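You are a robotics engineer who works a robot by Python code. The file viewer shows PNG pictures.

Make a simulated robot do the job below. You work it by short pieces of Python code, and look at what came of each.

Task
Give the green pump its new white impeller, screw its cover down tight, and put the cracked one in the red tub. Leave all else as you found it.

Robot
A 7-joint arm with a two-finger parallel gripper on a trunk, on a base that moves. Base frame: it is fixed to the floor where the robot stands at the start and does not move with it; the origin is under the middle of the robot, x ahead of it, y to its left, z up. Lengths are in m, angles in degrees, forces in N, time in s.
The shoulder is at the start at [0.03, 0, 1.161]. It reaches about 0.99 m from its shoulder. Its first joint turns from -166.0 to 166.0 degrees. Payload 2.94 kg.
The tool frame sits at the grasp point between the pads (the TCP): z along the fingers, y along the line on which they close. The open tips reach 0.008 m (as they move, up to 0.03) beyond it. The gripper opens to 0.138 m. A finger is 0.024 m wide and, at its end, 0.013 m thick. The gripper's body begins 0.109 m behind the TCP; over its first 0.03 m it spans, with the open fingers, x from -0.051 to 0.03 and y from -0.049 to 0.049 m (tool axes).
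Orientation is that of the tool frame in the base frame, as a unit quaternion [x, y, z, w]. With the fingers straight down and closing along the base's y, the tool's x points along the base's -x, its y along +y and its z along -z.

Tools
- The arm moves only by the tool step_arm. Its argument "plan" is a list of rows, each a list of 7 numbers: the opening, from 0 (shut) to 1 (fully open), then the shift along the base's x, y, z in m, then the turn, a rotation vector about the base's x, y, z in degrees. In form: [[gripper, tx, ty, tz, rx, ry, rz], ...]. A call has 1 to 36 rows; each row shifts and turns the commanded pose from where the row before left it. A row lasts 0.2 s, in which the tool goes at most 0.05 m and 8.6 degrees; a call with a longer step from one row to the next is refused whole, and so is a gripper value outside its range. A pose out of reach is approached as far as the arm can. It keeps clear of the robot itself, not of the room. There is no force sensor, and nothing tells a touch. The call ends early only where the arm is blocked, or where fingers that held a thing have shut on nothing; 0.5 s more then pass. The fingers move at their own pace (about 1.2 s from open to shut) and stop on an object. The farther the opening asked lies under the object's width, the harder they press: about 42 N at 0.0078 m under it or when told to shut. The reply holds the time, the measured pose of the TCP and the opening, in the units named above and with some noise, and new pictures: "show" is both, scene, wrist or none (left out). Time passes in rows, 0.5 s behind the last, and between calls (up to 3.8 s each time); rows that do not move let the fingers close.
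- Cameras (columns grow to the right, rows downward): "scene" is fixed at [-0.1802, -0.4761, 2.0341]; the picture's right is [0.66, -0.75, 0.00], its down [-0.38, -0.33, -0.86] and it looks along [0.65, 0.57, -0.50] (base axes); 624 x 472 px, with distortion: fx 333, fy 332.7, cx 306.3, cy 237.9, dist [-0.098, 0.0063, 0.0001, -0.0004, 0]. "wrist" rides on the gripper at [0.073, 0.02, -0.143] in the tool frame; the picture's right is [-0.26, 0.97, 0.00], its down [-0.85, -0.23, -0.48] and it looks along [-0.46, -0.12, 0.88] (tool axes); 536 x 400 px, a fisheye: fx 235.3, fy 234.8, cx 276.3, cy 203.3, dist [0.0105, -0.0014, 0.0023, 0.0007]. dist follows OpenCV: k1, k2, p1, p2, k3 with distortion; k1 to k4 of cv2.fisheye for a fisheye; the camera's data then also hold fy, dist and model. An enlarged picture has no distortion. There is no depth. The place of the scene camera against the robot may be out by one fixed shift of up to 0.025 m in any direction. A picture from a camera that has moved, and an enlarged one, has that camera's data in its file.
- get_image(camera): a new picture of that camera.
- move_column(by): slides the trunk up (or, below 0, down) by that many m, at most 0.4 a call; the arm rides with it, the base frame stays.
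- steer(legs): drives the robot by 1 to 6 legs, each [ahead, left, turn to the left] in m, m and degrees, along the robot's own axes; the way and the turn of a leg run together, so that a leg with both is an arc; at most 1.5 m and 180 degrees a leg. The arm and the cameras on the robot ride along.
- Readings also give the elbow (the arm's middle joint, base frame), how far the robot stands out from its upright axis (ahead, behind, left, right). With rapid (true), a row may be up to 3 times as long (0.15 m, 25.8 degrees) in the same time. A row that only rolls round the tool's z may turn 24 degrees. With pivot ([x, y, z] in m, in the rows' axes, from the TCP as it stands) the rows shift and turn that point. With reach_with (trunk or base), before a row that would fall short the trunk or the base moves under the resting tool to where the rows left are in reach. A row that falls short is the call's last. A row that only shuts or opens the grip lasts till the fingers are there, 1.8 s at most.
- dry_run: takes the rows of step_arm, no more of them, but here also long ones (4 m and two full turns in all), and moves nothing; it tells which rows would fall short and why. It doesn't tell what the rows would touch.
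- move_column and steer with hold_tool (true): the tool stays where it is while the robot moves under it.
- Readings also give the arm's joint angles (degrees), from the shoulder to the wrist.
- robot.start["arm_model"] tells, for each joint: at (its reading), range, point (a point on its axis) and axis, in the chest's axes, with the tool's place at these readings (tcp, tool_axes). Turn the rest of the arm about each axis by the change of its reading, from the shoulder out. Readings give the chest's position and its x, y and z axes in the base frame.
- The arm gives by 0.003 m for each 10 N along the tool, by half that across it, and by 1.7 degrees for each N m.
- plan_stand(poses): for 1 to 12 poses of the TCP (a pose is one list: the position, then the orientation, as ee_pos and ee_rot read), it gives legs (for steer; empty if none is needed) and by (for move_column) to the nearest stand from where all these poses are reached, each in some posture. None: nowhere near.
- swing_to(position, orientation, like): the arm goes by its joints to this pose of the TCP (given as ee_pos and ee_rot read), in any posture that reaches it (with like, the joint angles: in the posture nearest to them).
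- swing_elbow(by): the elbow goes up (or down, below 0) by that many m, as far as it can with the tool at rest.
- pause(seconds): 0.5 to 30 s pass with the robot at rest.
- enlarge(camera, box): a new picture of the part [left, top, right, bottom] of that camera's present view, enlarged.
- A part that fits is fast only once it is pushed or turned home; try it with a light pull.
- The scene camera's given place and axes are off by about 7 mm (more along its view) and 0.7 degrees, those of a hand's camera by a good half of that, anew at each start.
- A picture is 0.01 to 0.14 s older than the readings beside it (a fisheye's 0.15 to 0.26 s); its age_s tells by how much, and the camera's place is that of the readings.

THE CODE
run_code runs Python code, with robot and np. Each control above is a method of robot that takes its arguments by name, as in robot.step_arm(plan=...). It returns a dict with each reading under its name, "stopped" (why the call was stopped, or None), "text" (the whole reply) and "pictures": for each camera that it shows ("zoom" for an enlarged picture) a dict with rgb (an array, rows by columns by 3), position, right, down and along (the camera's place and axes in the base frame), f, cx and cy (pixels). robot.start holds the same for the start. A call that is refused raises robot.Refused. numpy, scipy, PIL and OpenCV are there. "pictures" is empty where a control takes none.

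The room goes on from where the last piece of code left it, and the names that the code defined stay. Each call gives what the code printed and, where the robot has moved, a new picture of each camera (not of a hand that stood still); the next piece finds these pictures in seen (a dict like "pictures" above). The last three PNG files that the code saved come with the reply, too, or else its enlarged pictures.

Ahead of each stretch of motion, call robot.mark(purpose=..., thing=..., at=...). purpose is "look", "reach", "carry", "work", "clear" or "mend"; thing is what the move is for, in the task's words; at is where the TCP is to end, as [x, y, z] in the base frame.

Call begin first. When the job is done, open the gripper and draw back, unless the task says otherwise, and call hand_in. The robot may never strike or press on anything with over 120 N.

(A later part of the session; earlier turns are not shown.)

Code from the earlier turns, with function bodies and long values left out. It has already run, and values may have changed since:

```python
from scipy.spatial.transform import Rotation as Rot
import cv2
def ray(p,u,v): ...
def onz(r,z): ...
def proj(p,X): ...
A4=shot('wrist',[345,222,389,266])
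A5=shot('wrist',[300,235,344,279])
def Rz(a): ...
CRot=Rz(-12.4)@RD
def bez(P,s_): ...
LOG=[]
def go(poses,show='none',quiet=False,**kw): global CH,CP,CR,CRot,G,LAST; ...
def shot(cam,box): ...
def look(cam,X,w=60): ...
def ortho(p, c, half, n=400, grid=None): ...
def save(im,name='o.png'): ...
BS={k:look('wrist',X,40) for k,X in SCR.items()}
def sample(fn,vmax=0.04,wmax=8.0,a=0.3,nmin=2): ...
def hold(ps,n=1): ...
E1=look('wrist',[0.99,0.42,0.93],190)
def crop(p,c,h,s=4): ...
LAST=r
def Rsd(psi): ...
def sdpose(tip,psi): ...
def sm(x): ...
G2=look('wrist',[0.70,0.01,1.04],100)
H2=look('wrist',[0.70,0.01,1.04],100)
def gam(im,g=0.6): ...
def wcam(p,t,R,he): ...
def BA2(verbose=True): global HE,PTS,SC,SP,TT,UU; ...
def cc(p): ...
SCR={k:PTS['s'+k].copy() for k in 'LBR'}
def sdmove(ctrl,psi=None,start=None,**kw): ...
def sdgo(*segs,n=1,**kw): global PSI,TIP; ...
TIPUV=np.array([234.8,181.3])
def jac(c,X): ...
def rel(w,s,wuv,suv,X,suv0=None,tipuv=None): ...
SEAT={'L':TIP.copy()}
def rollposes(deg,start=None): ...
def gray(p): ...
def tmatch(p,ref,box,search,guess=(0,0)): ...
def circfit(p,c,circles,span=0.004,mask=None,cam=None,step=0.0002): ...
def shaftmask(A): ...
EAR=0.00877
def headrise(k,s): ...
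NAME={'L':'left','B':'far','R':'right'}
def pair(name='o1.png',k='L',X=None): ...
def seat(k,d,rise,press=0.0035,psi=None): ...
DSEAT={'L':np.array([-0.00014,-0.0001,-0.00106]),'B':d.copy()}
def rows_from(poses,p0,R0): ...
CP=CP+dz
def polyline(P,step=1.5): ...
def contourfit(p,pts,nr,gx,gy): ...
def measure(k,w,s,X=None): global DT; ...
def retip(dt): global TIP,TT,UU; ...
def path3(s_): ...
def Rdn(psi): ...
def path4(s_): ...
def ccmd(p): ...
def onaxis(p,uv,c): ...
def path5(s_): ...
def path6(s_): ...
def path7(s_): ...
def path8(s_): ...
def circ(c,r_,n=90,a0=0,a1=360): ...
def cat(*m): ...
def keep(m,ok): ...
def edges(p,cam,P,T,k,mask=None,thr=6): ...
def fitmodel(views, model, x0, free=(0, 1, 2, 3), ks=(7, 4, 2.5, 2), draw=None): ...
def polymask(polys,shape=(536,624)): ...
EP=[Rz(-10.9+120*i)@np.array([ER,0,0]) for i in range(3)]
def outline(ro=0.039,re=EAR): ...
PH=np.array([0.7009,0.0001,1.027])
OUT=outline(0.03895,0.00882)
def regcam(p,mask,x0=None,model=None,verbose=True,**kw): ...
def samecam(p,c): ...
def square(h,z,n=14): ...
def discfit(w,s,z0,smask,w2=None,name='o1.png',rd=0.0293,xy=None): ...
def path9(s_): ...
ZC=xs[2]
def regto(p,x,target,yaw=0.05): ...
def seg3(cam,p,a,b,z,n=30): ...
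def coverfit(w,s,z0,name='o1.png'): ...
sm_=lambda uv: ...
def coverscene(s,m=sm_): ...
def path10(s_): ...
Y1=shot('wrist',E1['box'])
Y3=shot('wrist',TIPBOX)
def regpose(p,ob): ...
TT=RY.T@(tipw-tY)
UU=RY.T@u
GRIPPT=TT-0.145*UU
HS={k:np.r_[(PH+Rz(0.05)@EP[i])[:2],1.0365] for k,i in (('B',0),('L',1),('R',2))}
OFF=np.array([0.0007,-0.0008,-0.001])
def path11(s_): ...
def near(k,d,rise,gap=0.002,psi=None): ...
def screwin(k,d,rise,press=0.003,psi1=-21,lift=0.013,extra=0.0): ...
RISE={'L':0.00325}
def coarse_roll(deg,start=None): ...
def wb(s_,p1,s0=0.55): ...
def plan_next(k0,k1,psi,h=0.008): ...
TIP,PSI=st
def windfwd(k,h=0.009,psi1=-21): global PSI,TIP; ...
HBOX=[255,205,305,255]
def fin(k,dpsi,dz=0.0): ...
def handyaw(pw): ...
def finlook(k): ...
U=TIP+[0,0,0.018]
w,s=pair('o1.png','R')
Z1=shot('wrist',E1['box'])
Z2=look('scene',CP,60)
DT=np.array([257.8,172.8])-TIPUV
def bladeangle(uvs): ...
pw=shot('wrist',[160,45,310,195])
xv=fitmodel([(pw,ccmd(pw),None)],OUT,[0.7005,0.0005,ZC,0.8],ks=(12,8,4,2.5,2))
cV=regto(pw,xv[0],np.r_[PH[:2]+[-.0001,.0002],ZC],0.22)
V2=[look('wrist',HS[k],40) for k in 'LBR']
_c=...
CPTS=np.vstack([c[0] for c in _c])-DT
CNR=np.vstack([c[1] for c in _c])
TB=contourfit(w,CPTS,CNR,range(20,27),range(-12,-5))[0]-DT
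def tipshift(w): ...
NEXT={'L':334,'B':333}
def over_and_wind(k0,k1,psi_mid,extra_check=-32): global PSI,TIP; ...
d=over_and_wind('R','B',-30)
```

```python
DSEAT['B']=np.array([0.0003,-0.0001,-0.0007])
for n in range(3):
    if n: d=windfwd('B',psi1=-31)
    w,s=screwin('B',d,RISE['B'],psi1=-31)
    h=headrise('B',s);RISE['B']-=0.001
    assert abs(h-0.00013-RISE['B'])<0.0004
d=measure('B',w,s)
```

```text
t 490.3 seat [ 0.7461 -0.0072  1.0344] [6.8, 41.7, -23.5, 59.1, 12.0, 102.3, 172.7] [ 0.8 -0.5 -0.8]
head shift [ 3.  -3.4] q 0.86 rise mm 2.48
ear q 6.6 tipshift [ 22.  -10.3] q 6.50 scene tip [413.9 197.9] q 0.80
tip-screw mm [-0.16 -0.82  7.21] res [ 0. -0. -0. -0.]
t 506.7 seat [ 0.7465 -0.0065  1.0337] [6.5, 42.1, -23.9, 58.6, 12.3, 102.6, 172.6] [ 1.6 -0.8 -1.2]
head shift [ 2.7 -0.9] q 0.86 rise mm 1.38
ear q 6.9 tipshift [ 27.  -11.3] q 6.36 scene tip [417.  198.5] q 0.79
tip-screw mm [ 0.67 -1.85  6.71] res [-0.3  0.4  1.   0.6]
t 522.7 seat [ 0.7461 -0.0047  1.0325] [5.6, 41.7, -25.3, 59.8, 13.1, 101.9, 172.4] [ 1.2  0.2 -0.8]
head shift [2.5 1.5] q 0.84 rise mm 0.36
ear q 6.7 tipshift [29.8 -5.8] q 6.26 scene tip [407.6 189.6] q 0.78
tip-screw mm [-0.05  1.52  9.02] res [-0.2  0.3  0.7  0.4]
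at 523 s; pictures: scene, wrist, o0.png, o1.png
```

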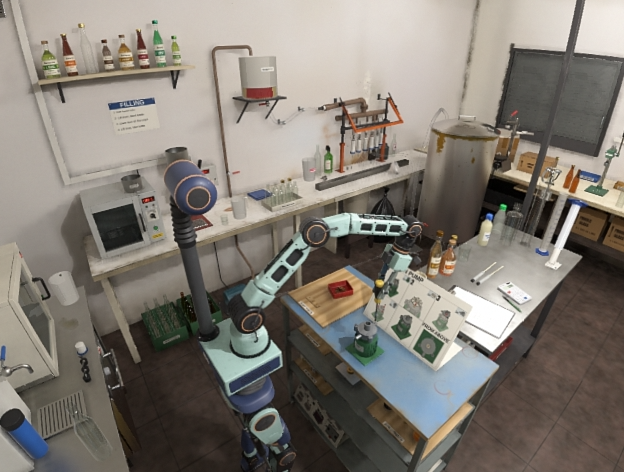

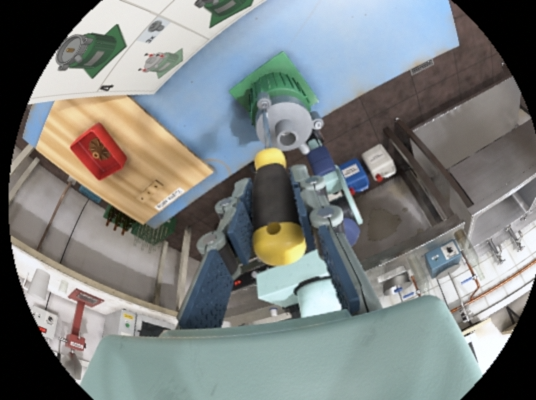

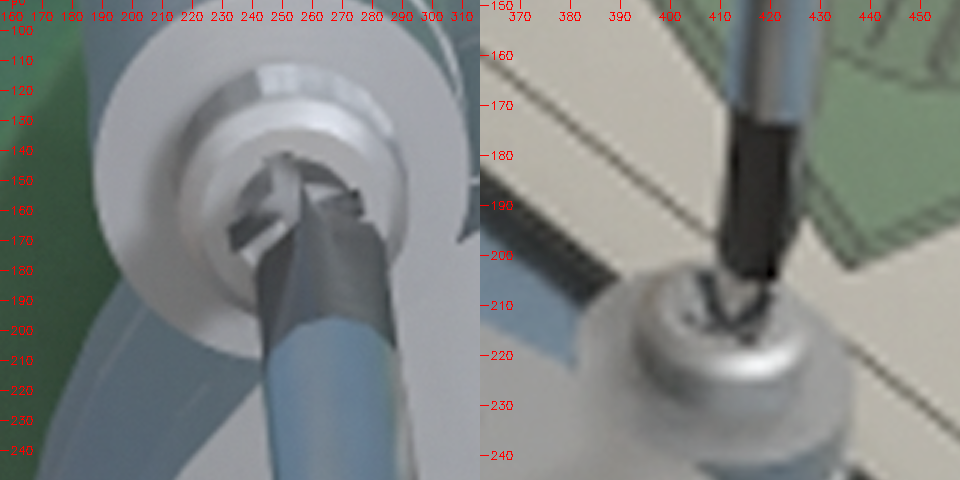

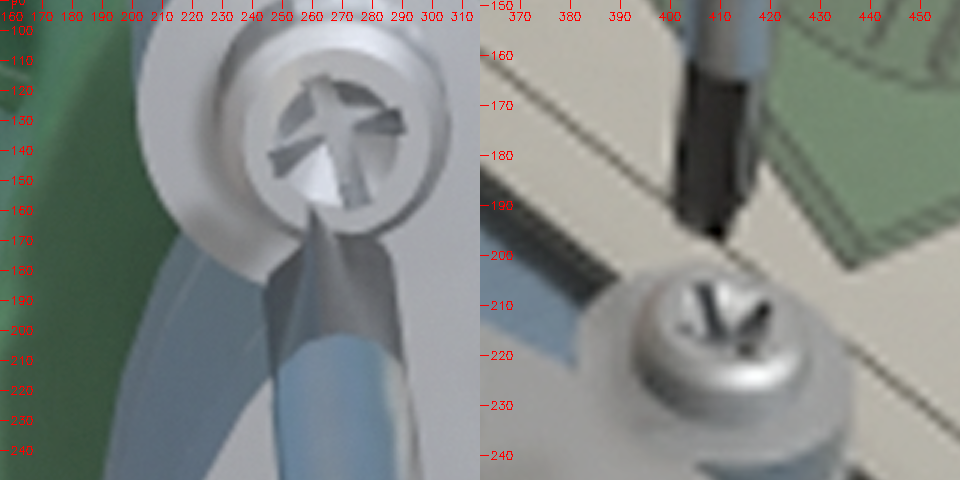

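```python
NEXT['B']=331;retip(DT-[2,2])
d=windfwd('B',psi1=180)
hb0=shot('wrist',HBOX)
w,s=screwin('B',d,RISE['B'],press=0.0045,psi1=222,lift=0,extra=0.001)
FIN=[(331,w,s,hb0,None)]
w,s=finlook('B');l=LOG[-1];print(np.degrees(Rot.from_matrix(l['R']@l['cR'].T).as_rotvec()).round(2),l['op'])
```

```text
TT change [-0.3  0.6  0.1]
ear q 6.8 tipshift [29.8 -5.4] q 6.09 scene tip [403.9 194.4] q 0.80
tip-screw mm [-0.81  2.19  7.08] res [-0.2  0.3  0.6  0.4]
t 531.5 seat [ 0.7472 -0.007   1.0282] [60.5, 24.9, 39.7, 92.5, 5.2, 64.2, -80.0] [ 0.6 -0.5  6.6]
psi 222 hole (array([1.9638, 7.9568]), 0.8966866135597229) pump in cmd frame (array([0.7004, 0.0004, 1.0249, 0.3433]), 0.23)
cover off mm [-0.06  0.22] yaw 0.16 0.24 233
head shift [-0.   1.4] q 0.63 rise mm 0.39
[ 0.23  0.08 -0.6 ] 0.0309
at 531 s; pictures: scene, wrist, o0.png, o1.png
```

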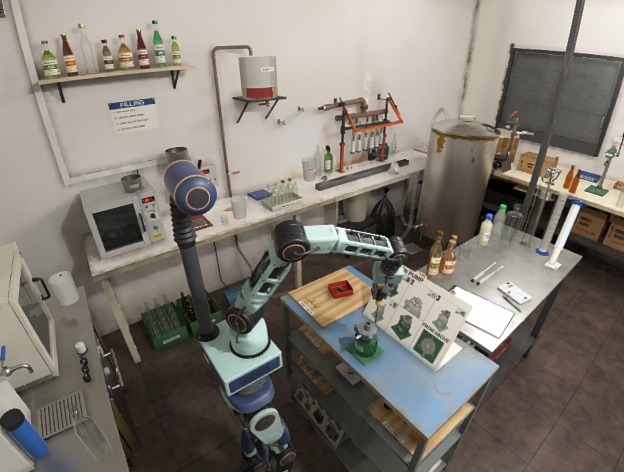

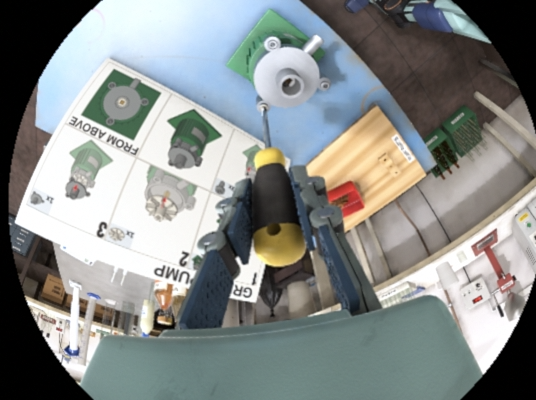

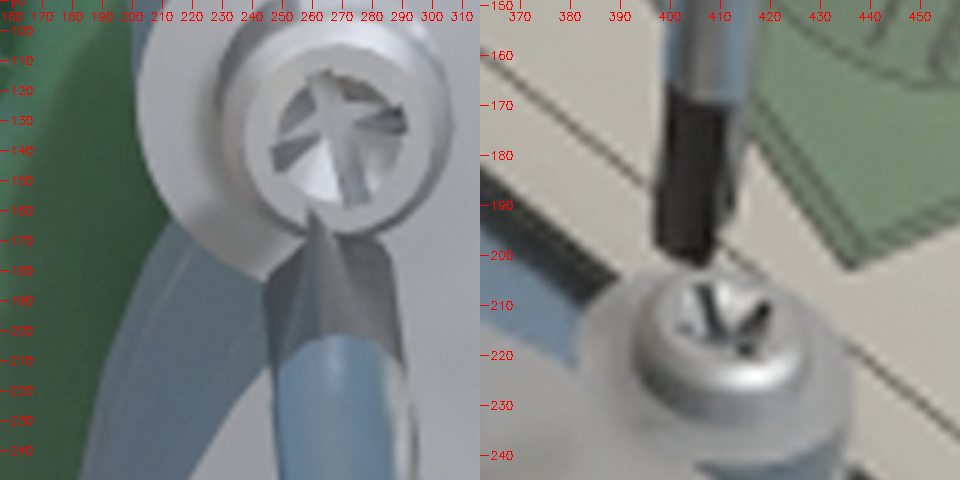

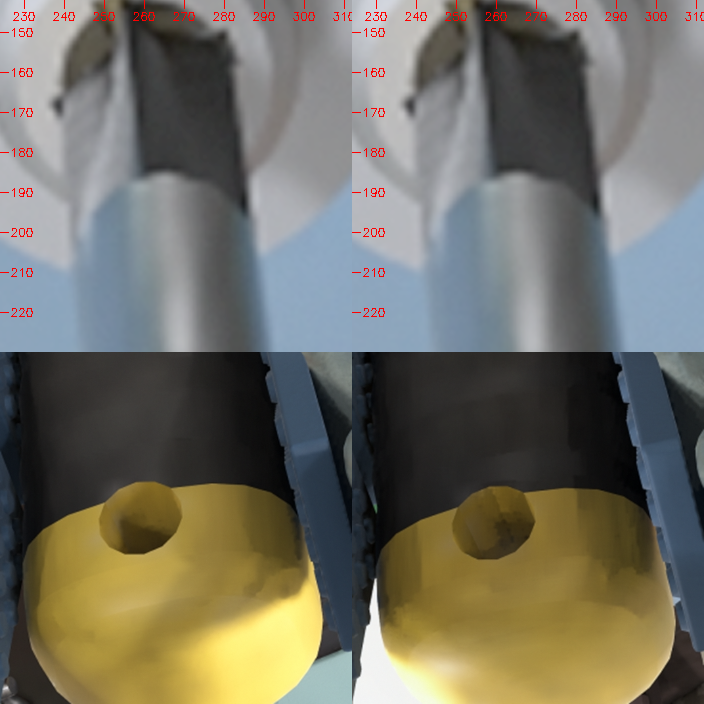

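```python
def finlook(k):
    global DT
    w,s=pair('o1.png',k);hb=shot('wrist',HBOX);pw=shot('wrist',[190,40,340,190]);FIN.append((PSI,w,s,hb,pw))
    print('psi',PSI,'hole',tmatch(hb,FIN[0][3],(140,205,300,315),70),'pump in cmd frame',handyaw(pw));coverscene(s,None)
    save(np.vstack([np.hstack([gam(crop(f[1],(260,165),44,4),0.7) for f in FIN[-3:]]),np.hstack([cv2.resize(f[3]['rgb'],(352,352))[60:280] for f in FIN[-3:]])]),'o1.png')
    return w,s
w,s=fin('B',-16,0.001)
```

```text
t 532.7 pos [ 0.7429 -0.0115  1.196 ] err mm [ 0.3 -0.1  4.9] rot err [ 0.18 -0.13 -0.22] op 0.0309 q [ 60.1  19.6  37.   98.6   8.6  57.  -68. ] chz 1.2309 None
psi 206 hole (array([1.7595, 8.89  ]), 0.9047636985778809) pump in cmd frame (array([ 0.7   ,  0.0013,  1.026 , -0.3937]), 0.24)
cover off mm [-0.06  0.22] yaw 0.16 0.24 231
at 533 s; pictures: scene, wrist, o1.png
```

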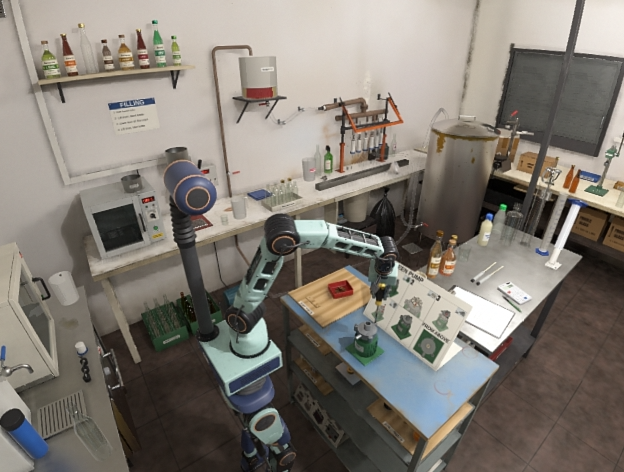

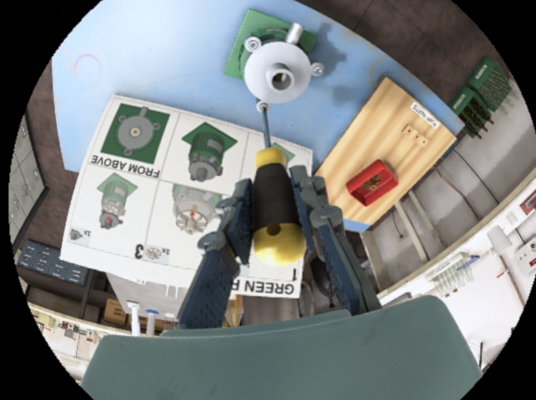

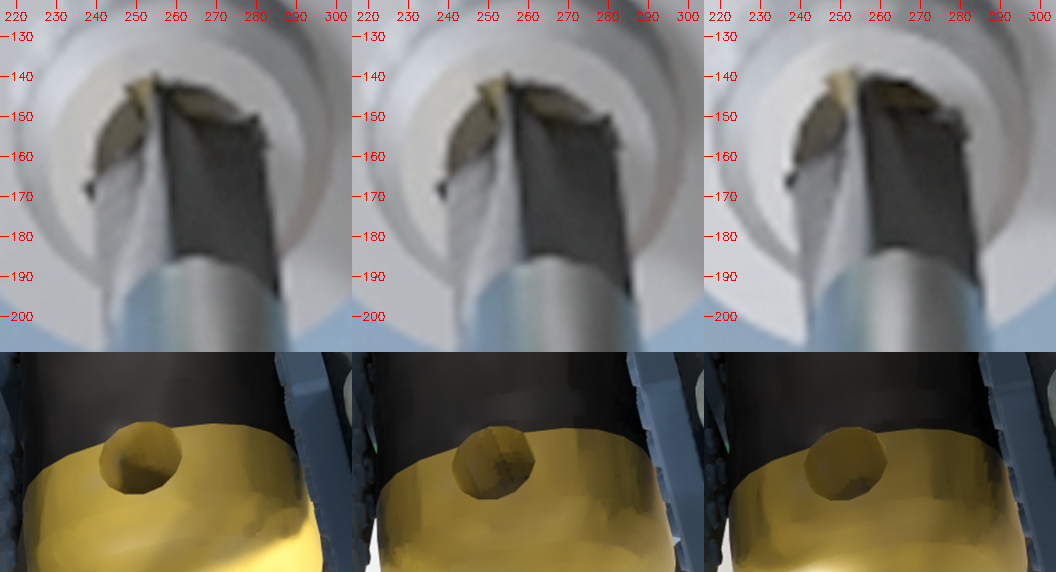

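```python
w,s=fin('B',-12)
```

```text
t 533.8 pos [ 0.7422 -0.0113  1.1979] err mm [ 0.5 -0.9  6.8] rot err [ 0.18 -0.32  0.07] op 0.0309 q [ 58.2  15.9  34.7 102.6   9.6  52.  -57.1] chz 1.2309 None
psi 194 hole (array([1.128 , 9.2031]), 0.822020947933197) pump in cmd frame (array([ 0.6997,  0.002 ,  1.0262, -0.8078]), 0.24)
cover off mm [-0.06  0.22] yaw 0.14 0.24 231
at 534 s; pictures: scene, wrist, o1.png
```

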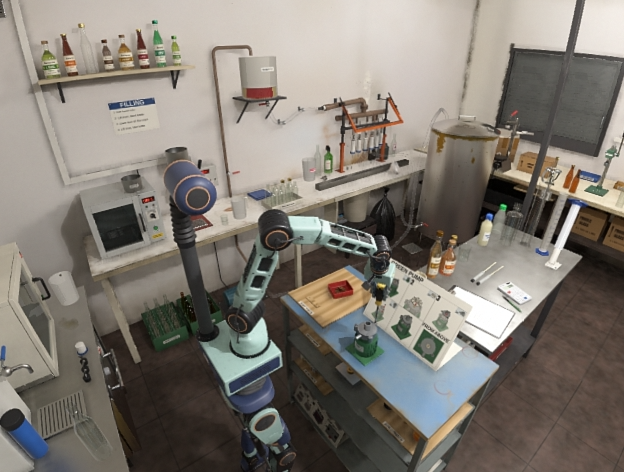

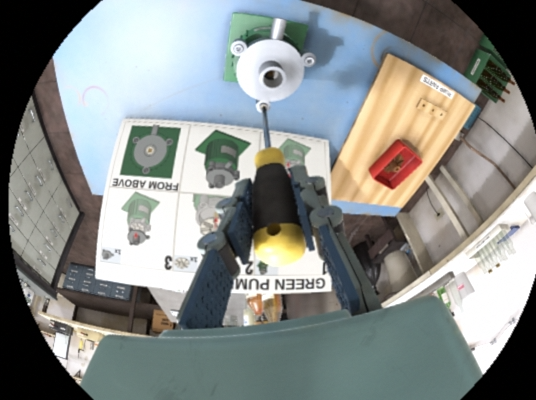

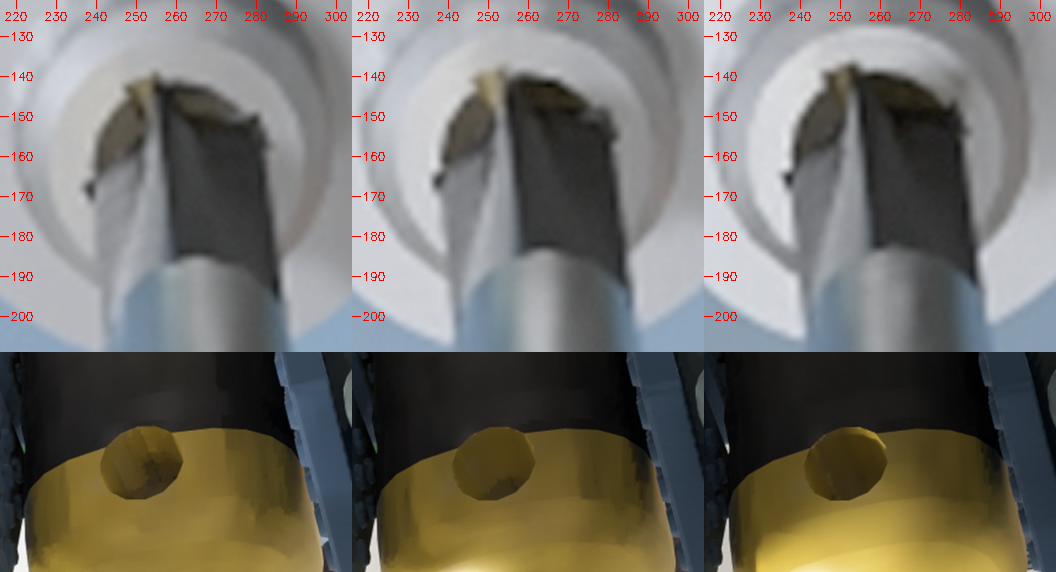

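```python
w,s=fin('B',-10)
```

```text
t 534.7 pos [ 0.7415 -0.0105  1.1977] err mm [ 0.2 -1.1  6.6] rot err [-0.2  -0.28  0.42] op 0.0309 q [ 56.   13.2  32.7 105.5   9.3  48.1 -47.1] chz 1.231 None
psi 184 hole (array([ 1.1553, 12.9874]), 0.8303248286247253) pump in cmd frame (array([ 0.6989,  0.0029,  1.0263, -1.7692]), 0.25)
cover off mm [-0.06  0.22] yaw 0.14 0.25 234
at 535 s; pictures: scene, wrist, o1.png
```

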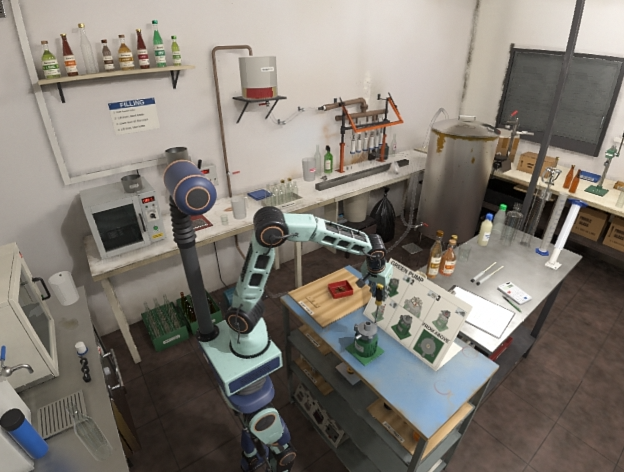

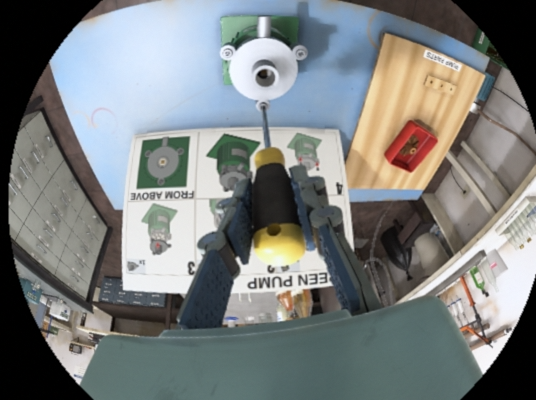

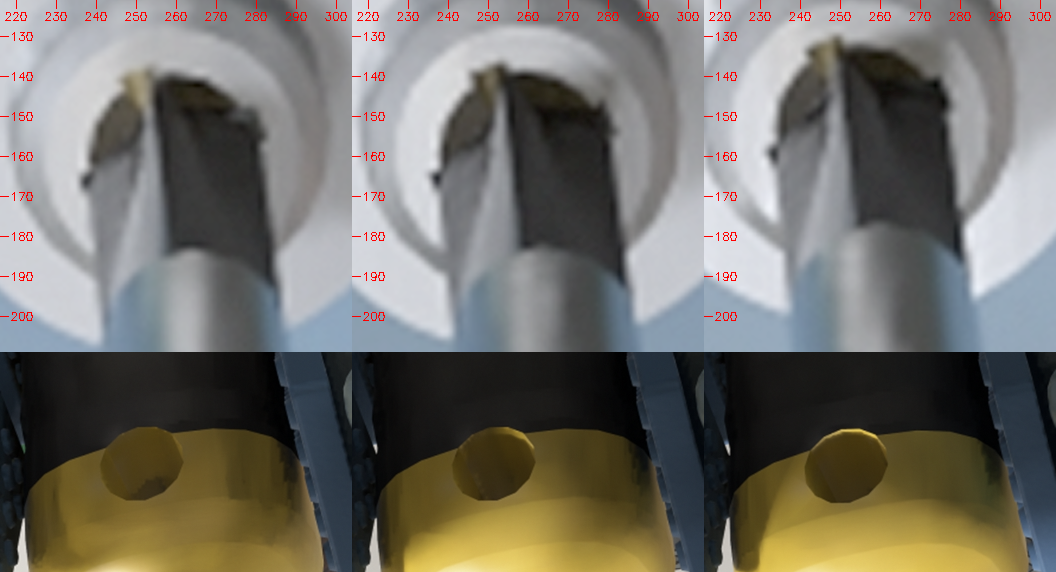

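```python
RV=[look('wrist',HS['R'],40) for i in range(2)]
def headoff(p,k,rise=0.0,mask=None,cam=None):
    cam=cc(p) if cam is None else cam
    i={'B':0,'L':1,'R':2}[k]
    ear=circ([0,0,0],0.00882,240);ear=keep(ear,np.linalg.norm(ear[0]+EP[i],axis=1)>0.0402)
    e0,_=circfit(p,np.r_[HS[k][:2],ZC],[(0.00882,0)],0.004,mask,cam=cam,step=0.0004)
    xe,e1,n1=fitmodel([(p,cam,mask)],ear,list(e0)+[0],free=(0,1,6),ks=(3,2,2))
    xh,e2,n2=fitmodel([(p,cam,mask)],circ([0,0,0],0.0043,200),list(xe[:3]+[0,0,0.0042+rise])+[0],free=(0,1,6),ks=(3,2,1.5,1.5))
    v=xh[:3]-cam['position'];t=v[:2]/-v[2]   # apparent shift per unit extra height
    return (xh[:2]-xe[:2])*1e3,t,(round(e1,2),n1,round(e2,2),n2,round(xe[6],3),round(xh[6],3))
print('original')
for k in 'LBR':
    d_,t,info=headoff(BS[k],k);print(k,d_.round(3),t.round(2),'dz %.3f side %.3f'%(d_@t/(t@t),np.cross(d_,t)/np.linalg.norm(t)),info)
for p,k in ((A4,'L'),(A5,'R'),(H2,'B'),(H2,'R'),(G2,'L'),(G2,'R')):
    d_,t,info=headoff(p,k);print(k,d_.round(3),t.round(2),'dz %.3f side %.3f'%(d_@t/(t@t),np.cross(d_,t)/np.linalg.norm(t)),info)
print('now')
A_=[];b_=[]
for p in RV+[V2[2]]+[f[4] for f in FIN[1:]]:
    d_,t,info=headoff(p,'R',cam=ccmd(p) if p is V2[2] else None);print(d_.round(3),t.round(2),info)
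    A_+=[[1,0,t[0]],[0,1,t[1]]];b_+=list(d_)
sol=np.linalg.lstsq(np.array(A_),np.array(b_),rcond=None)[0];print(sol,(np.array(A_)@sol-b_).round(3))
save(np.hstack([BS['R']['rgb'][150:450,150:450],RV[0]['rgb'][118:418,118:418],V2[2]['rgb'][118:418,118:418]]),'o1.png')
```

```text
original
L [-0.069 -0.002] [0.36 0.07] dz -0.188 side -0.012 (0.23, 180, 0.24, 200, np.float64(1.003), np.float64(1.012))
B [-0.141  0.029] [ 0.57 -0.11] dz -0.247 side -0.001 (0.24, 180, 0.24, 199, np.float64(1.001), np.float64(1.01))
R [-0.059  0.03 ] [ 0.3  -0.21] dz -0.179 side 0.009 (0.01, 180, 0.01, 200, np.float64(1.004), np.float64(1.015))
L [0.207 0.019] [0.96 0.09] dz 0.216 side 0.000 (0.02, 180, 0.3, 156, np.float64(1.002), np.float64(1.071))
R [-0.316  0.038] [ 0.9  -0.19] dz -0.343 side 0.028 (0.2, 180, 0.26, 190, np.float64(1.005), np.float64(1.0))
B [ 0.051 -0.029] [-0.24 -0.02] dz -0.198 side -0.034 (0.13, 180, 0.0, 200, np.float64(1.003), np.float64(1.013))
R [0.194 0.071] [-0.51 -0.12] dz -0.392 side 0.027 (0.24, 180, 0.24, 183, np.float64(1.002), np.float64(0.998))
L [-0.002  0.26 ] [ 0.01 -0.59] dz -0.442 side 0.000 (0.01, 180, 0.03, 192, np.float64(1.009), np.float64(0.998))
R [0.038 0.389] [-0.05 -0.84] dz -0.462 side -0.017 (0.02, 180, 0.02, 157, np.float64(1.006), np.float64(0.989))
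now
[-0.062 -0.126] [ 0.18 -0.13] (0.23, 179, 0.25, 200, np.float64(1.004), np.float64(1.013))
[-0.064 -0.126] [ 0.18 -0.13] (0.23, 179, 0.25, 200, np.float64(1.004), np.float64(1.013))
[-0.01  -0.237] [-0.13  0.42] (0.24, 164, 0.24, 186, np.float64(0.997), np.float64(1.007))
[-0.083 -0.22 ] [0.1  0.16] (0.24, 180, 0.02, 191, np.float64(1.004), np.float64(1.011))
[-0.075 -0.185] [0.16 0.05] (0.24, 180, 0.0, 200, np.float64(1.004), np.float64(1.013))
[-0.122 -0.153] [ 0.18 -0.05] (0.13, 180, 0.02, 200, np.float64(1.008), np.float64(1.017))
[-0.093 -0.122] [ 0.18 -0.13] (0.23, 180, 0.01, 200, np.float64(1.009), np.float64(1.017))
[-0.0453 -0.1609 -0.2257] [-0.023 -0.006 -0.021 -0.006 -0.006 -0.019  0.014  0.024 -0.006  0.014  0.036  0.003  0.007 -0.01 ]
at 535 s; pictures: o1.png
```

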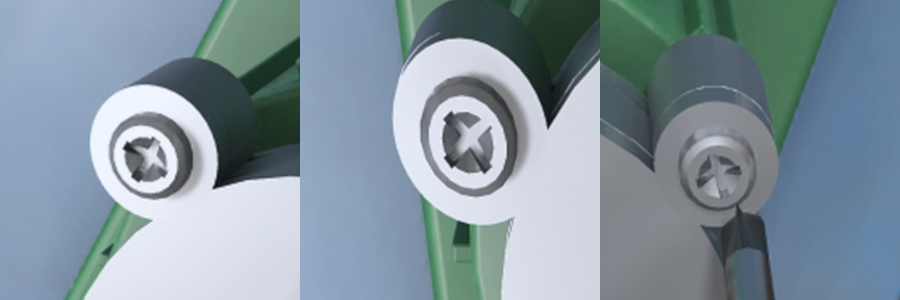

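```python
robot.mark(purpose='clear',thing='far cover screw',at=list(CP+[0,0,0.02]))
SEAT['B']=TIP+[0,0,0.003];RISE['B']=0.0
U=TIP+[0,0,0.02]
sdgo(([TIP+[0,0,0.003]],PSI+5,dict(nmin=2)),([U],None,dict(nmin=4)),n=0,quiet=True)
T=SEAT['B']+HS['R']-HS['B']+[0,0,0.011]
m=(HS['B']+HS['R'])/2-PH;m[2]=0;m=PH+m/np.linalg.norm(m)*0.075;m[2]=T[2]+0.012
robot.mark(purpose='reach',thing='right cover screw with the screwdriver',at=list(sdpose(T,207)[1]))
sdgo(([m,T],207,dict(vmax=0.02)),n=3)
DT=np.array([256,152.])-TIPUV
w,s=pair('o1.png','R');d=measure('R',w,s)
```

```text
t 538.3 pos [ 0.6686 -0.0386  1.2037] err mm [ 1.1 -1.  -1.4] rot err [ 0.62  0.35 -1.59] op 0.0309 q [ 68.3  13.3  33.5 104.   14.6  60.8 -80.4] chz 1.2318 None
ear q 8.7 tipshift [ 20.6 -30.5] q 6.83 scene tip [355.2 348.3] q 0.58
tip-screw mm [-10.51  -2.63  28.14] res [-2.3  1.2 -5.7  0.4]
at 538 s; pictures: scene, wrist, o1.png
```

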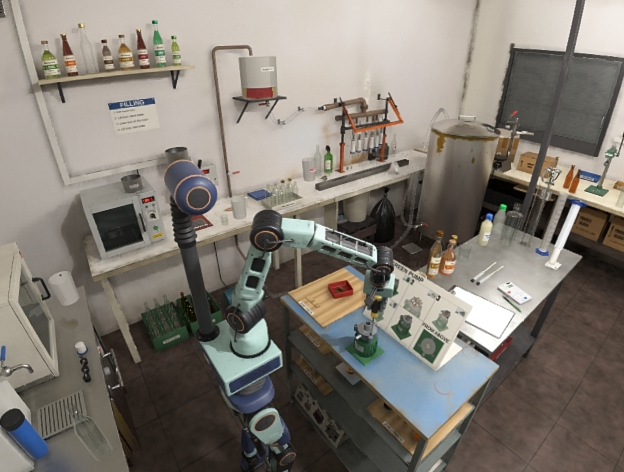

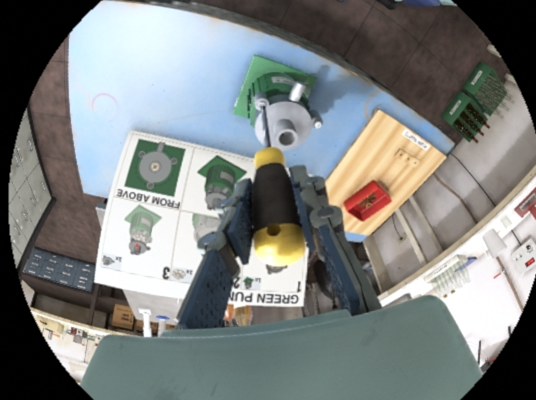

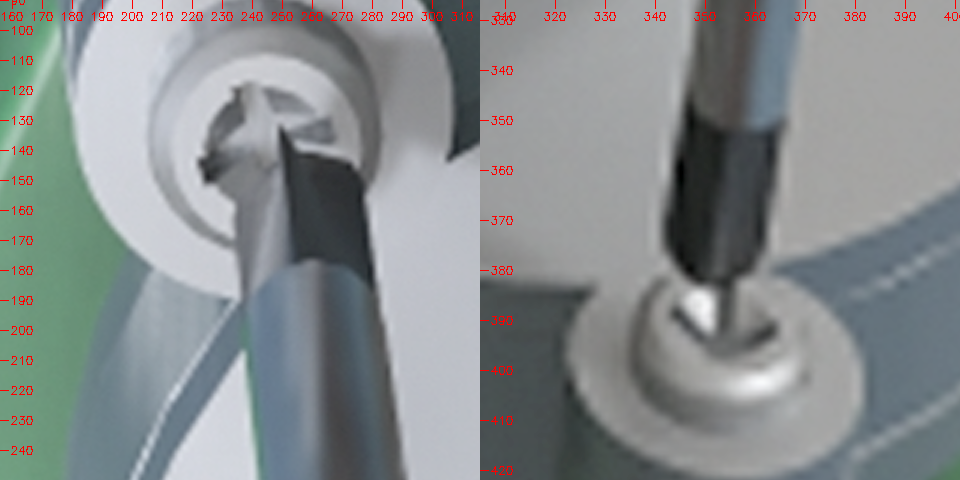

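```python
S_REF2=s;S_TIP2=np.array([353.3,377.0])
d=rel(w,s,(244.8,140),S_TIP2,HS['R'],suv0=(353.8,390.8),tipuv=TIPUV+DT)
t0=TIP.copy();retip(DT);print((TIP+OFF-HS['R'])*1e3,(LOG[-1]['p']+LOG[-1]['R']@TT-HS['R'])*1e3)
print(np.degrees(np.arctan2(*(TT-GRIPPT)[[0,2]])),np.degrees(np.arctan2(*UU[[0,2]])))
```

```text
tip-screw mm [-1.45  0.66  6.53] res [-0.9  0.4 -2.1  0.1]
TT change [ 3.1 -0.  -1.2]
[-0.9693 -0.8277  5.7204] [-1.4793  0.6759  5.3837]
21.996946561918733 20.61125249973223
at 538 s; pictures: none, as the robot has not moved
```

```python
hb0=shot('wrist',HBOX)
w,s=seat('R',np.array([-0.0015,0.0006,0.0062]),0.0,press=0.004)
FIN=[(PSI,w,s,hb0,None)]
DT,q=tipshift(w);e_,q2=circfit(w,SCR['R']-[0,0,0.004],[(EAR,0)],0.005,lambda A:shaftmask(A-DT),step=0.0003)
off=TIPUV+DT-proj(cc(w),e_+[0,0,0.004]);print(DT,off,tmatch(s,S_REF2,(345,338,368,368),20))
assert abs(off[0])<3.5 and -7<off[1]<1.5
w,s=fin('R',-24)
```

```text
t 539.6 pos [ 0.6695 -0.0397  1.1969] err mm [ 0.6 -1.4  3.1] rot err [ 0.68  0.11 -1.58] op 0.0309 q [ 68.1  14.   33.3 104.6  14.7  59.6 -80.8] chz 1.2321 None
[ 20.2763 -32.2426] [ 0.7744 -2.6758] (array([ 2.0464, 13.7375]), 0.9425703287124634)
t 541.5 pos [ 0.6679 -0.0377  1.197 ] err mm [ 0.1 -0.3  3.2] rot err [ 0.26 -0.03  0.11] op 0.0309 q [ 65.5   7.3  30.5 111.8  16.6  50.5 -60.5] chz 1.2319 None
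psi 183 hole (array([0.7214, 0.1452]), 0.9030314683914185) pump in cmd frame (array([ 0.7002, -0.0009,  1.0285, -0.123 ]), 0.24)
cover off mm [-0.07  0.23] yaw 0.17 0.24 225
at 542 s; pictures: scene, wrist, o1.png
```

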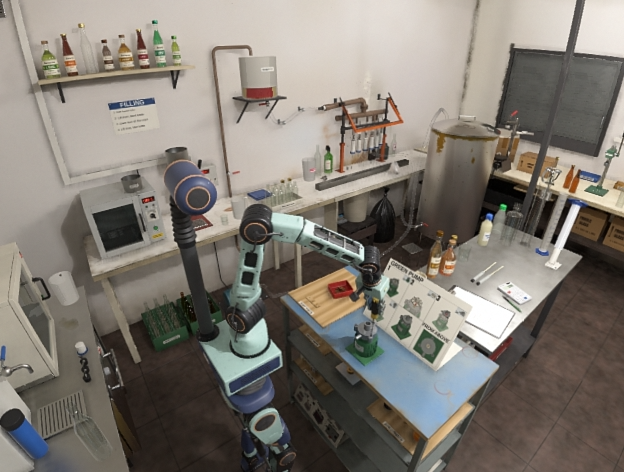

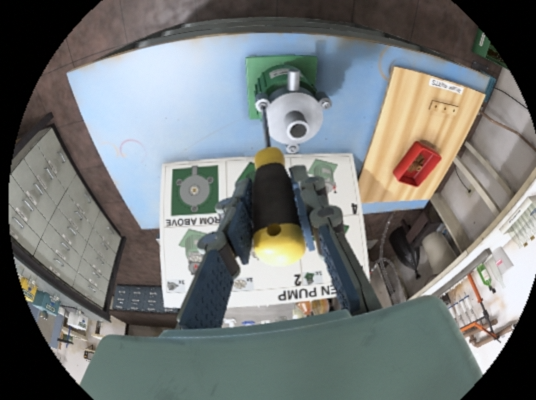

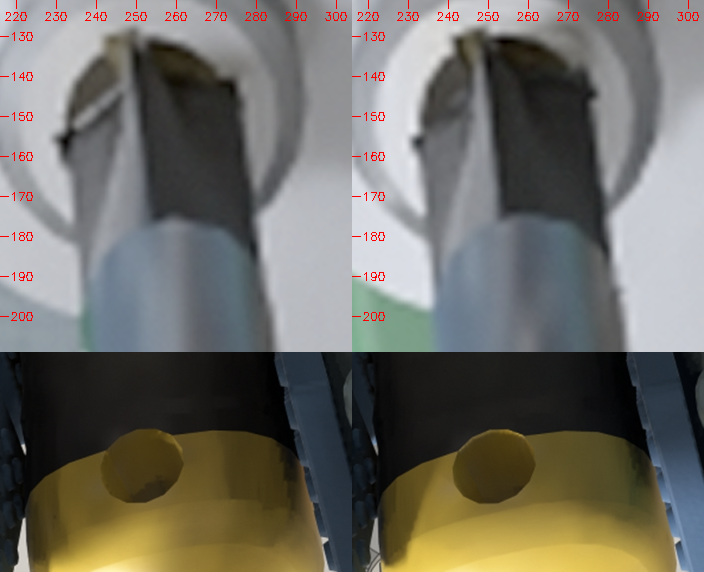

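```python
robot.mark(purpose='clear',thing='right cover screw',at=list(CP+[0,0,0.018]))
SEAT['R']=TIP+[0,0,0.001]
U=TIP+[0,0,0.018]
sdgo(([TIP+[0,0,0.002]],PSI+5,dict(nmin=2)),([U],None,dict(nmin=4)),n=0,quiet=True)
UU=(TT-GRIPPT)/np.linalg.norm(TT-GRIPPT);print(UU)
T=SEAT['R']+HS['L']-HS['R']+[0,0,0.0105+RISE['L']]
m=(HS['L']+HS['R'])/2-PH;m[2]=0;m=PH+m/np.linalg.norm(m)*0.07;m[2]=T[2]+0.010
t0=TIP.copy();a0=PSI;dR=Rot.from_matrix(Rsd(PSI).T@CRot).as_rotvec()
def path12(s_):
    R=Rsd(a0+(335-a0)*s_)@Rot.from_rotvec(dR*(1-s_)).as_matrix()
    return 0.0,bez([t0,m,T],sm((s_-0.3)/0.7))-R@TT,R
ps=sample(path12,wmax=8.5,a=0.15)
txt=robot.dry_run(plan=rows_from(ps,CP,CRot))['text'];print(txt);assert 'every row' in txt
robot.mark(purpose='reach',thing='left cover screw with the screwdriver',at=list(ps[-1][1]))
go(hold(ps,3));TIP,PSI=T.copy(),335.
w,s=pair('o1.png','L');d=measure('L',w,s)
def checkstroke(psi1=-30):
    sub=[sdpose(TIP-[0,0,0.009],a) for a in np.linspace(PSI,psi1,28)]
    txt=robot.dry_run(plan=rows_from(sub+coarse_roll(-354,sub[-1]),CP,CRot))['text'];print(txt);return 'every row' in txt
checkstroke()
```

```text
[0.3745 0.0075 0.9272]
every row is in reach
t 547.9 pos [0.6922 0.0385 1.2102] err mm [ 0.8 -0.9  1.7] rot err [-0.59  0.28 -1.41] op 0.0309 q [  51.4   36.9   54.6   80.7  -23.5   98.7 -161.8] chz 1.2313 None
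ear q 4.6 tipshift [ 17.1 -33.2] q 8.04 scene tip [177.8 214.7] q 0.93
tip-screw mm [ 1.05 -2.98 11.17] res [-0.3  0.4  1.   0.6]
every row is in reach
at 548 s; pictures: scene, wrist, o1.png
```

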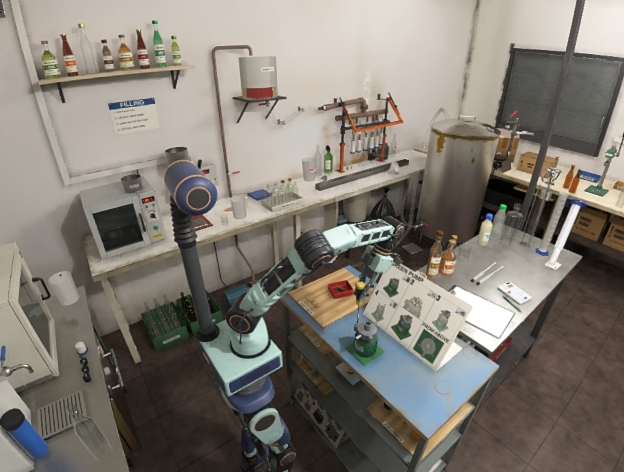

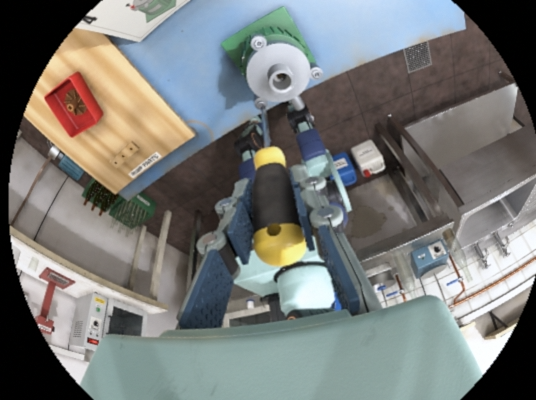

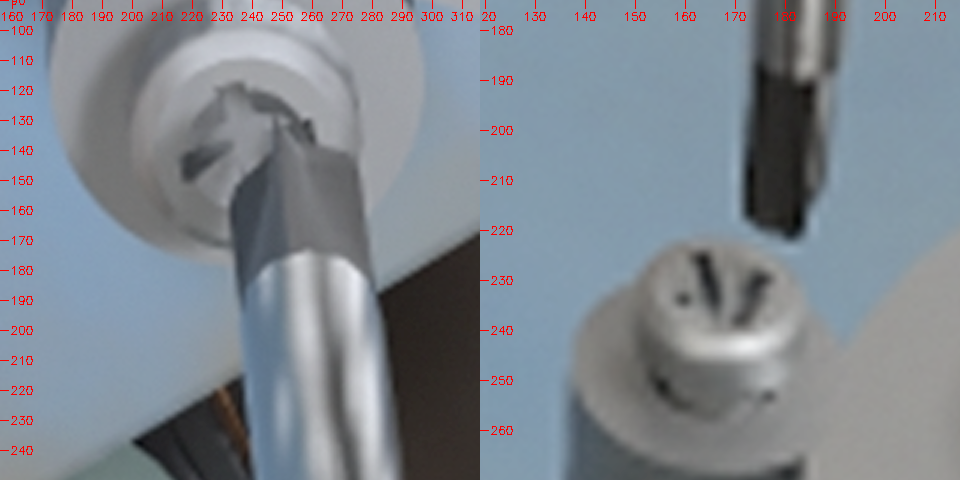

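```python
CRot=CRot@Rz(1.6);retip(DT+[1.5,1]);PSI=333.5;NEXT['L']=333
for n in range(3):
    if n: d=windfwd('L',psi1=-31)
    if not checkstroke(-31): break
    w,s=screwin('L',d,RISE['L'],psi1=-31)
    h=headrise('L',s);RISE['L']-=0.001
    assert abs(h-RISE['L'])<0.0004
    assert LAST['joint angles'][1]>0
d=measure('L',w,s);print(RISE)
```

```text
TT change [ 0.3 -0.2 -0.1]
every row is in reach
t 559.4 seat [0.684  0.0443 1.0337] [153.8, -54.7, 95.2, 81.5, 41.7, 108.7, 142.2] [ 0.1 -0.3  0.3]
head shift [ 2.  -2.8] q 0.88 rise mm 2.23
Traceback (most recent call last):
  File "code124", line 9, in <module>
    assert LAST['joint angles'][1]>0
           ^^^^^^^^^^^^^^^^^^^^^^^^^
AssertionError
at 559 s; pictures: scene, wrist, o1.png
```

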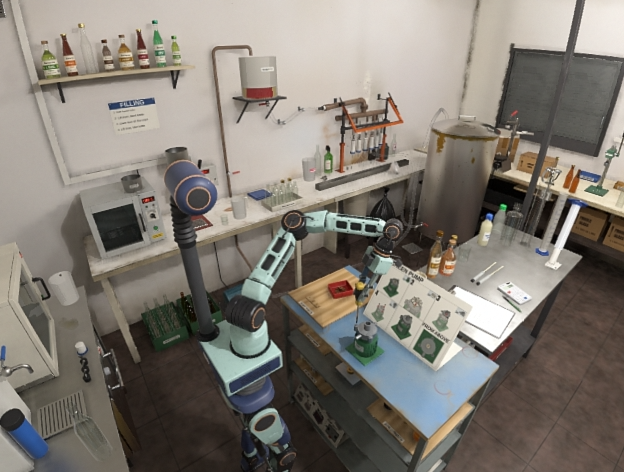

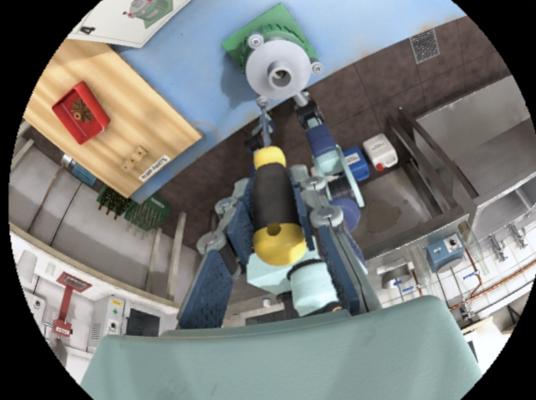

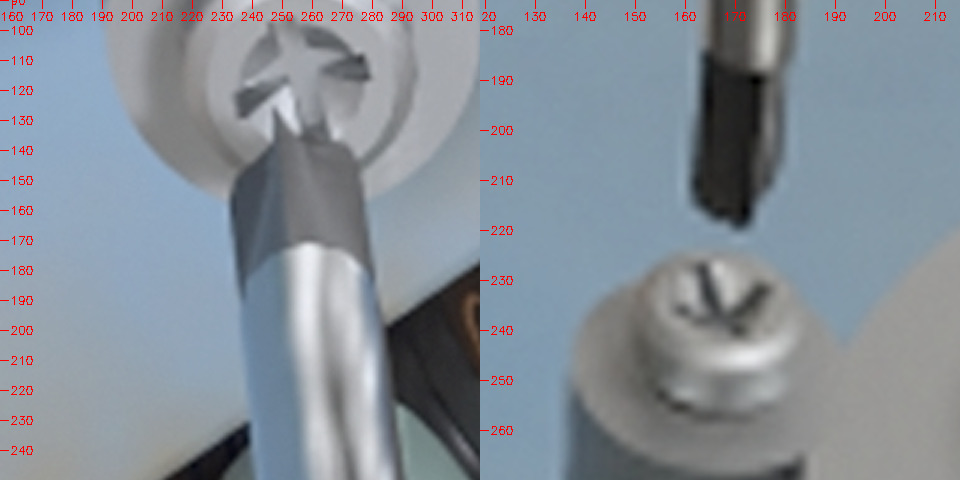

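```python
print(robot.dry_run(plan=rows_from(rollposes(-360),CP,CRot))['text'])
def crankback(k,psi):
    T=SEAT[k]+[0,0,0.0095];t0=TIP.copy();a0=PSI
    ps=sample(lambda s_:sdpose(t0+(T-t0)*sm((s_-0.85)/0.15),a0+(psi-a0)*s_),wmax=8.55,a=0.06)
    return ps,T
ps,T=crankback('L',332)
print(len(ps),robot.dry_run(plan=rows_from(ps[:28]+ps[30::2][:7]+[ps[-1]],CP,CRot))['text'])
print(LOG[-2]['q'])
```

```text
would fall short: row 17, 18, 19 (row 17: joint 1, 7 at its end (1 is at the shoulder); short by 0.001 m and 11.0 degrees; another posture of the arm reaches the last pose; with reach_with the robot looks for a place from which the rows are in reach)
46 every row is in reach
[118.  -35.7  92.5 108.6  16.6  62.4  62.8]
at 559 s; pictures: scene, wrist
```

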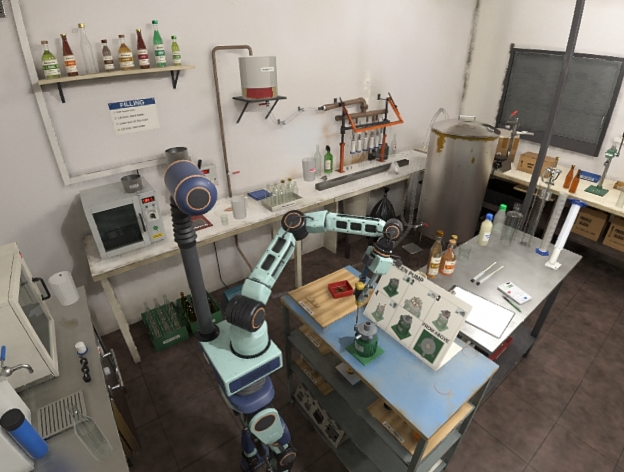

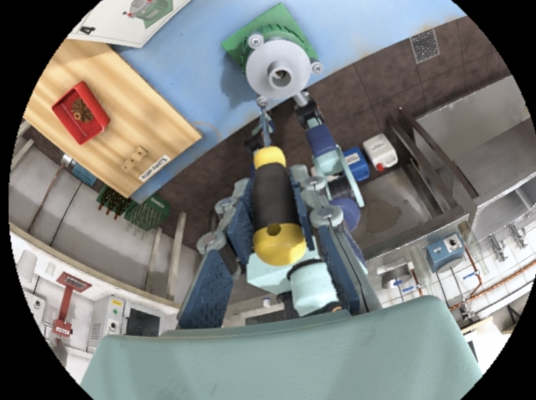

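```python
NEXT['L']=331
def rewind(k):
    global TIP,PSI
    if LAST['joint angles'][1]>0: return windfwd(k,psi1=-31)
    ps,T=crankback(k,NEXT[k])
    txt=robot.dry_run(plan=rows_from(ps[:28]+ps[30::2][:7]+[ps[-1]],CP,CRot))['text'];assert 'every row' in txt,txt
    robot.mark(purpose='work',thing=NAME[k]+' cover screw: wind the wrist back for the next stroke',at=list(ps[-1][1]))
    go(hold(ps,3),quiet=True);TIP,PSI=T.copy(),float(NEXT[k]);print(LAST['joint angles'])
    w,s=pair('o0.png',k);d=measure(k,w,s)
    assert np.hypot(*(d-DSEAT[k])[:2])<0.0045 and d[2]>RISE[k]+0.001
    return d
for n in range(2):
    d=rewind('L')
    w,s=screwin('L',d,RISE['L'],psi1=-31)
    h=headrise('L',s);RISE['L']-=0.001
    assert abs(h-RISE['L'])<0.0004
d=measure('L',w,s);print(RISE)
```

```text
[48.7, 34.2, 47.2, 81.6, -18.5, 96.3, -163.7]
ear q 4.7 tipshift [ 16.3 -38.4] q 7.52 scene tip [168.2 224.6] q 0.93
tip-screw mm [-0.17 -0.44  6.19] res [-0.2  0.3  0.6  0.4]
t 581.3 seat [0.6841 0.0446 1.0342] [2.1, 28.2, -23.3, 81.4, 8.9, 94.7, 172.4] [1.1 0.5 0.2]
head shift [ 1.3 -0.9] q 0.86 rise mm 1.40
ear q 4.7 tipshift [ 15.  -42.3] q 7.26 scene tip [167.4 220.4] q 0.90
tip-screw mm [0.89 0.57 6.52] res [-0.2  0.3  0.7  0.5]
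t 597.5 seat [0.683  0.044  1.0329] [3.6, 28.1, -21.2, 81.7, 8.1, 94.2, 173.1] [ 0.4 -0.3 -0.3]
head shift [1.1 1.8] q 0.88 rise mm 0.20
ear q 5.2 tipshift [ 15.4 -43.2] q 7.94 scene tip [166.9 220.3] q 0.86
tip-screw mm [-1.19 -0.45  8.81] res [-0.2  0.3  0.7  0.4]
{'L': 0.0002499999999999998, 'B': 0.0, 'R': 0.0}
at 598 s; pictures: scene, wrist, o0.png, o1.png
```

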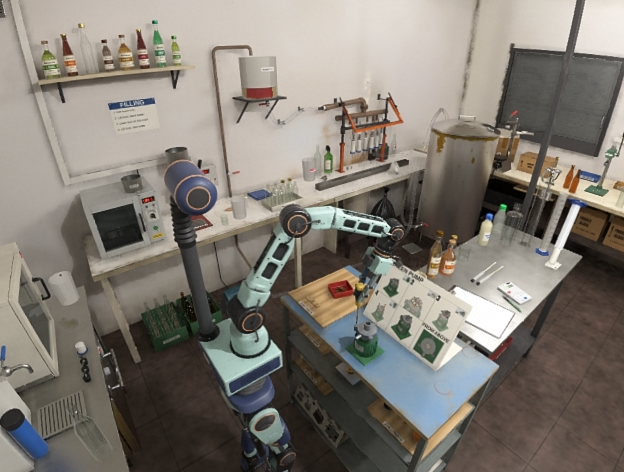

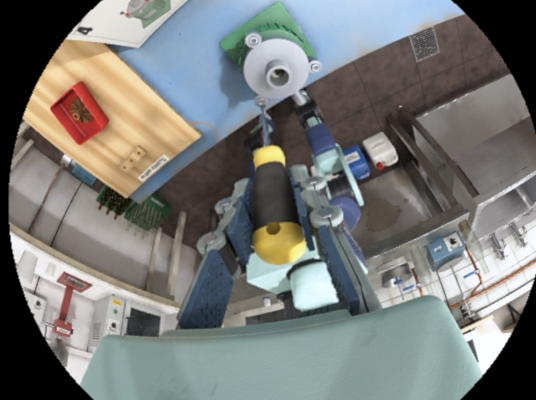

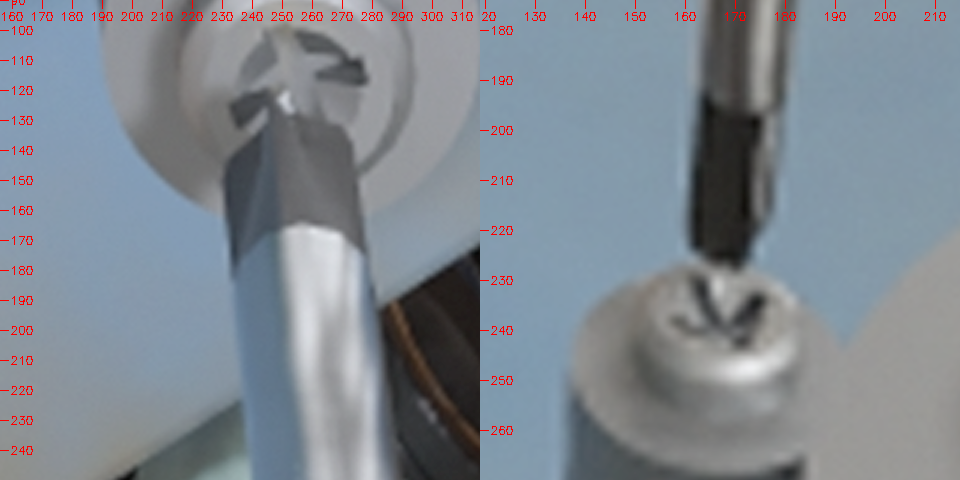

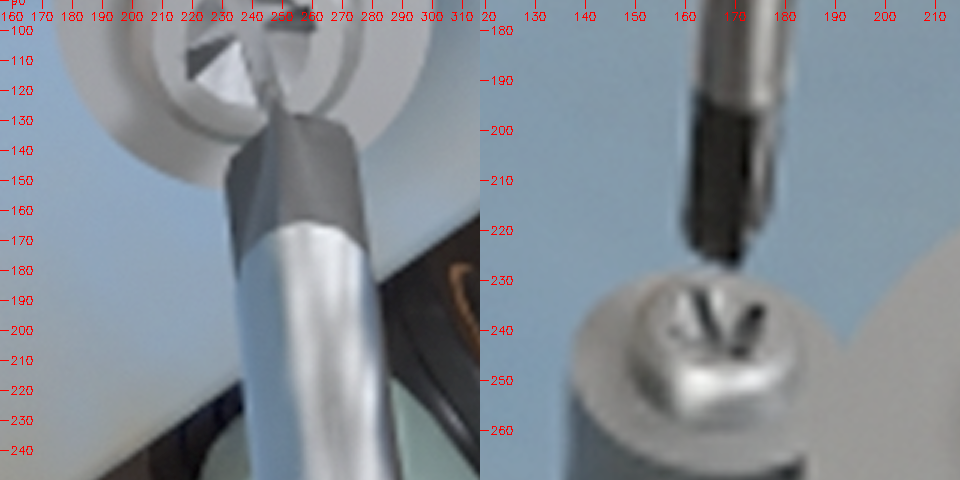

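```python
NEXT['L']=332;t0=TIP.copy();retip(DT);SEAT['L']=SEAT['L']+[0.0005,0,0]
d=windfwd('L',psi1=175)
hb0=shot('wrist',HBOX);l=LOG[-1];print('free',np.degrees(Rot.from_matrix(l['R']@l['cR'].T).as_rotvec()).round(2))
w,s=screwin('L',d,RISE['L'],press=0.0038,psi1=198,lift=0)
def finlook(k):
    w,s=pair('o1.png',k);hb=shot('wrist',HBOX);pw=shot('wrist',[190,40,340,190]);FIN.append((PSI,w,s,hb,pw))
    print('psi',PSI,'hole',tmatch(hb,FIN[0][3],(140,205,300,315),70),'pump in cmd frame',handyaw(pw));coverscene(s,None)
    save(np.vstack([np.hstack([gam(crop(f[1],(252,140),44,4),0.7) for f in FIN[-3:]]),np.hstack([cv2.resize(f[3]['rgb'],(352,352))[60:280] for f in FIN[-3:]])]),'o1.png')
    return w,s
FIN=[(331,w,s,hb0,None)]
w,s=finlook('L');l=LOG[-1];print(np.degrees(Rot.from_matrix(l['R']@l['cR'].T).as_rotvec()).round(2),l['op'])
```

```text
TT change [ 1.4  0.  -0.6]
ear q 4.9 tipshift [ 16.2 -43.1] q 7.56 scene tip [163.4 226.6] q 0.88
tip-screw mm [-1.26  0.76  5.47] res [-0.   0.1  0.2  0.1]
free [0.19 0.17 0.11]
t 606.7 seat [0.6846 0.0431 1.0314] [61.1, 1.9, 31.4, 117.6, 23.4, 52.0, -74.8] [ 0.9 -0.6  3.7]
psi 198 hole (array([0.1209, 0.1319]), 0.8449096083641052) pump in cmd frame (array([ 0.6964, -0.001 ,  1.0277, -3.7453]), 0.24)
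cover off mm [-0.07  0.21] yaw 0.15 0.24 237
[ 0.06 -0.15  1.69] 0.0309
at 607 s; pictures: scene, wrist, o0.png, o1.png
```

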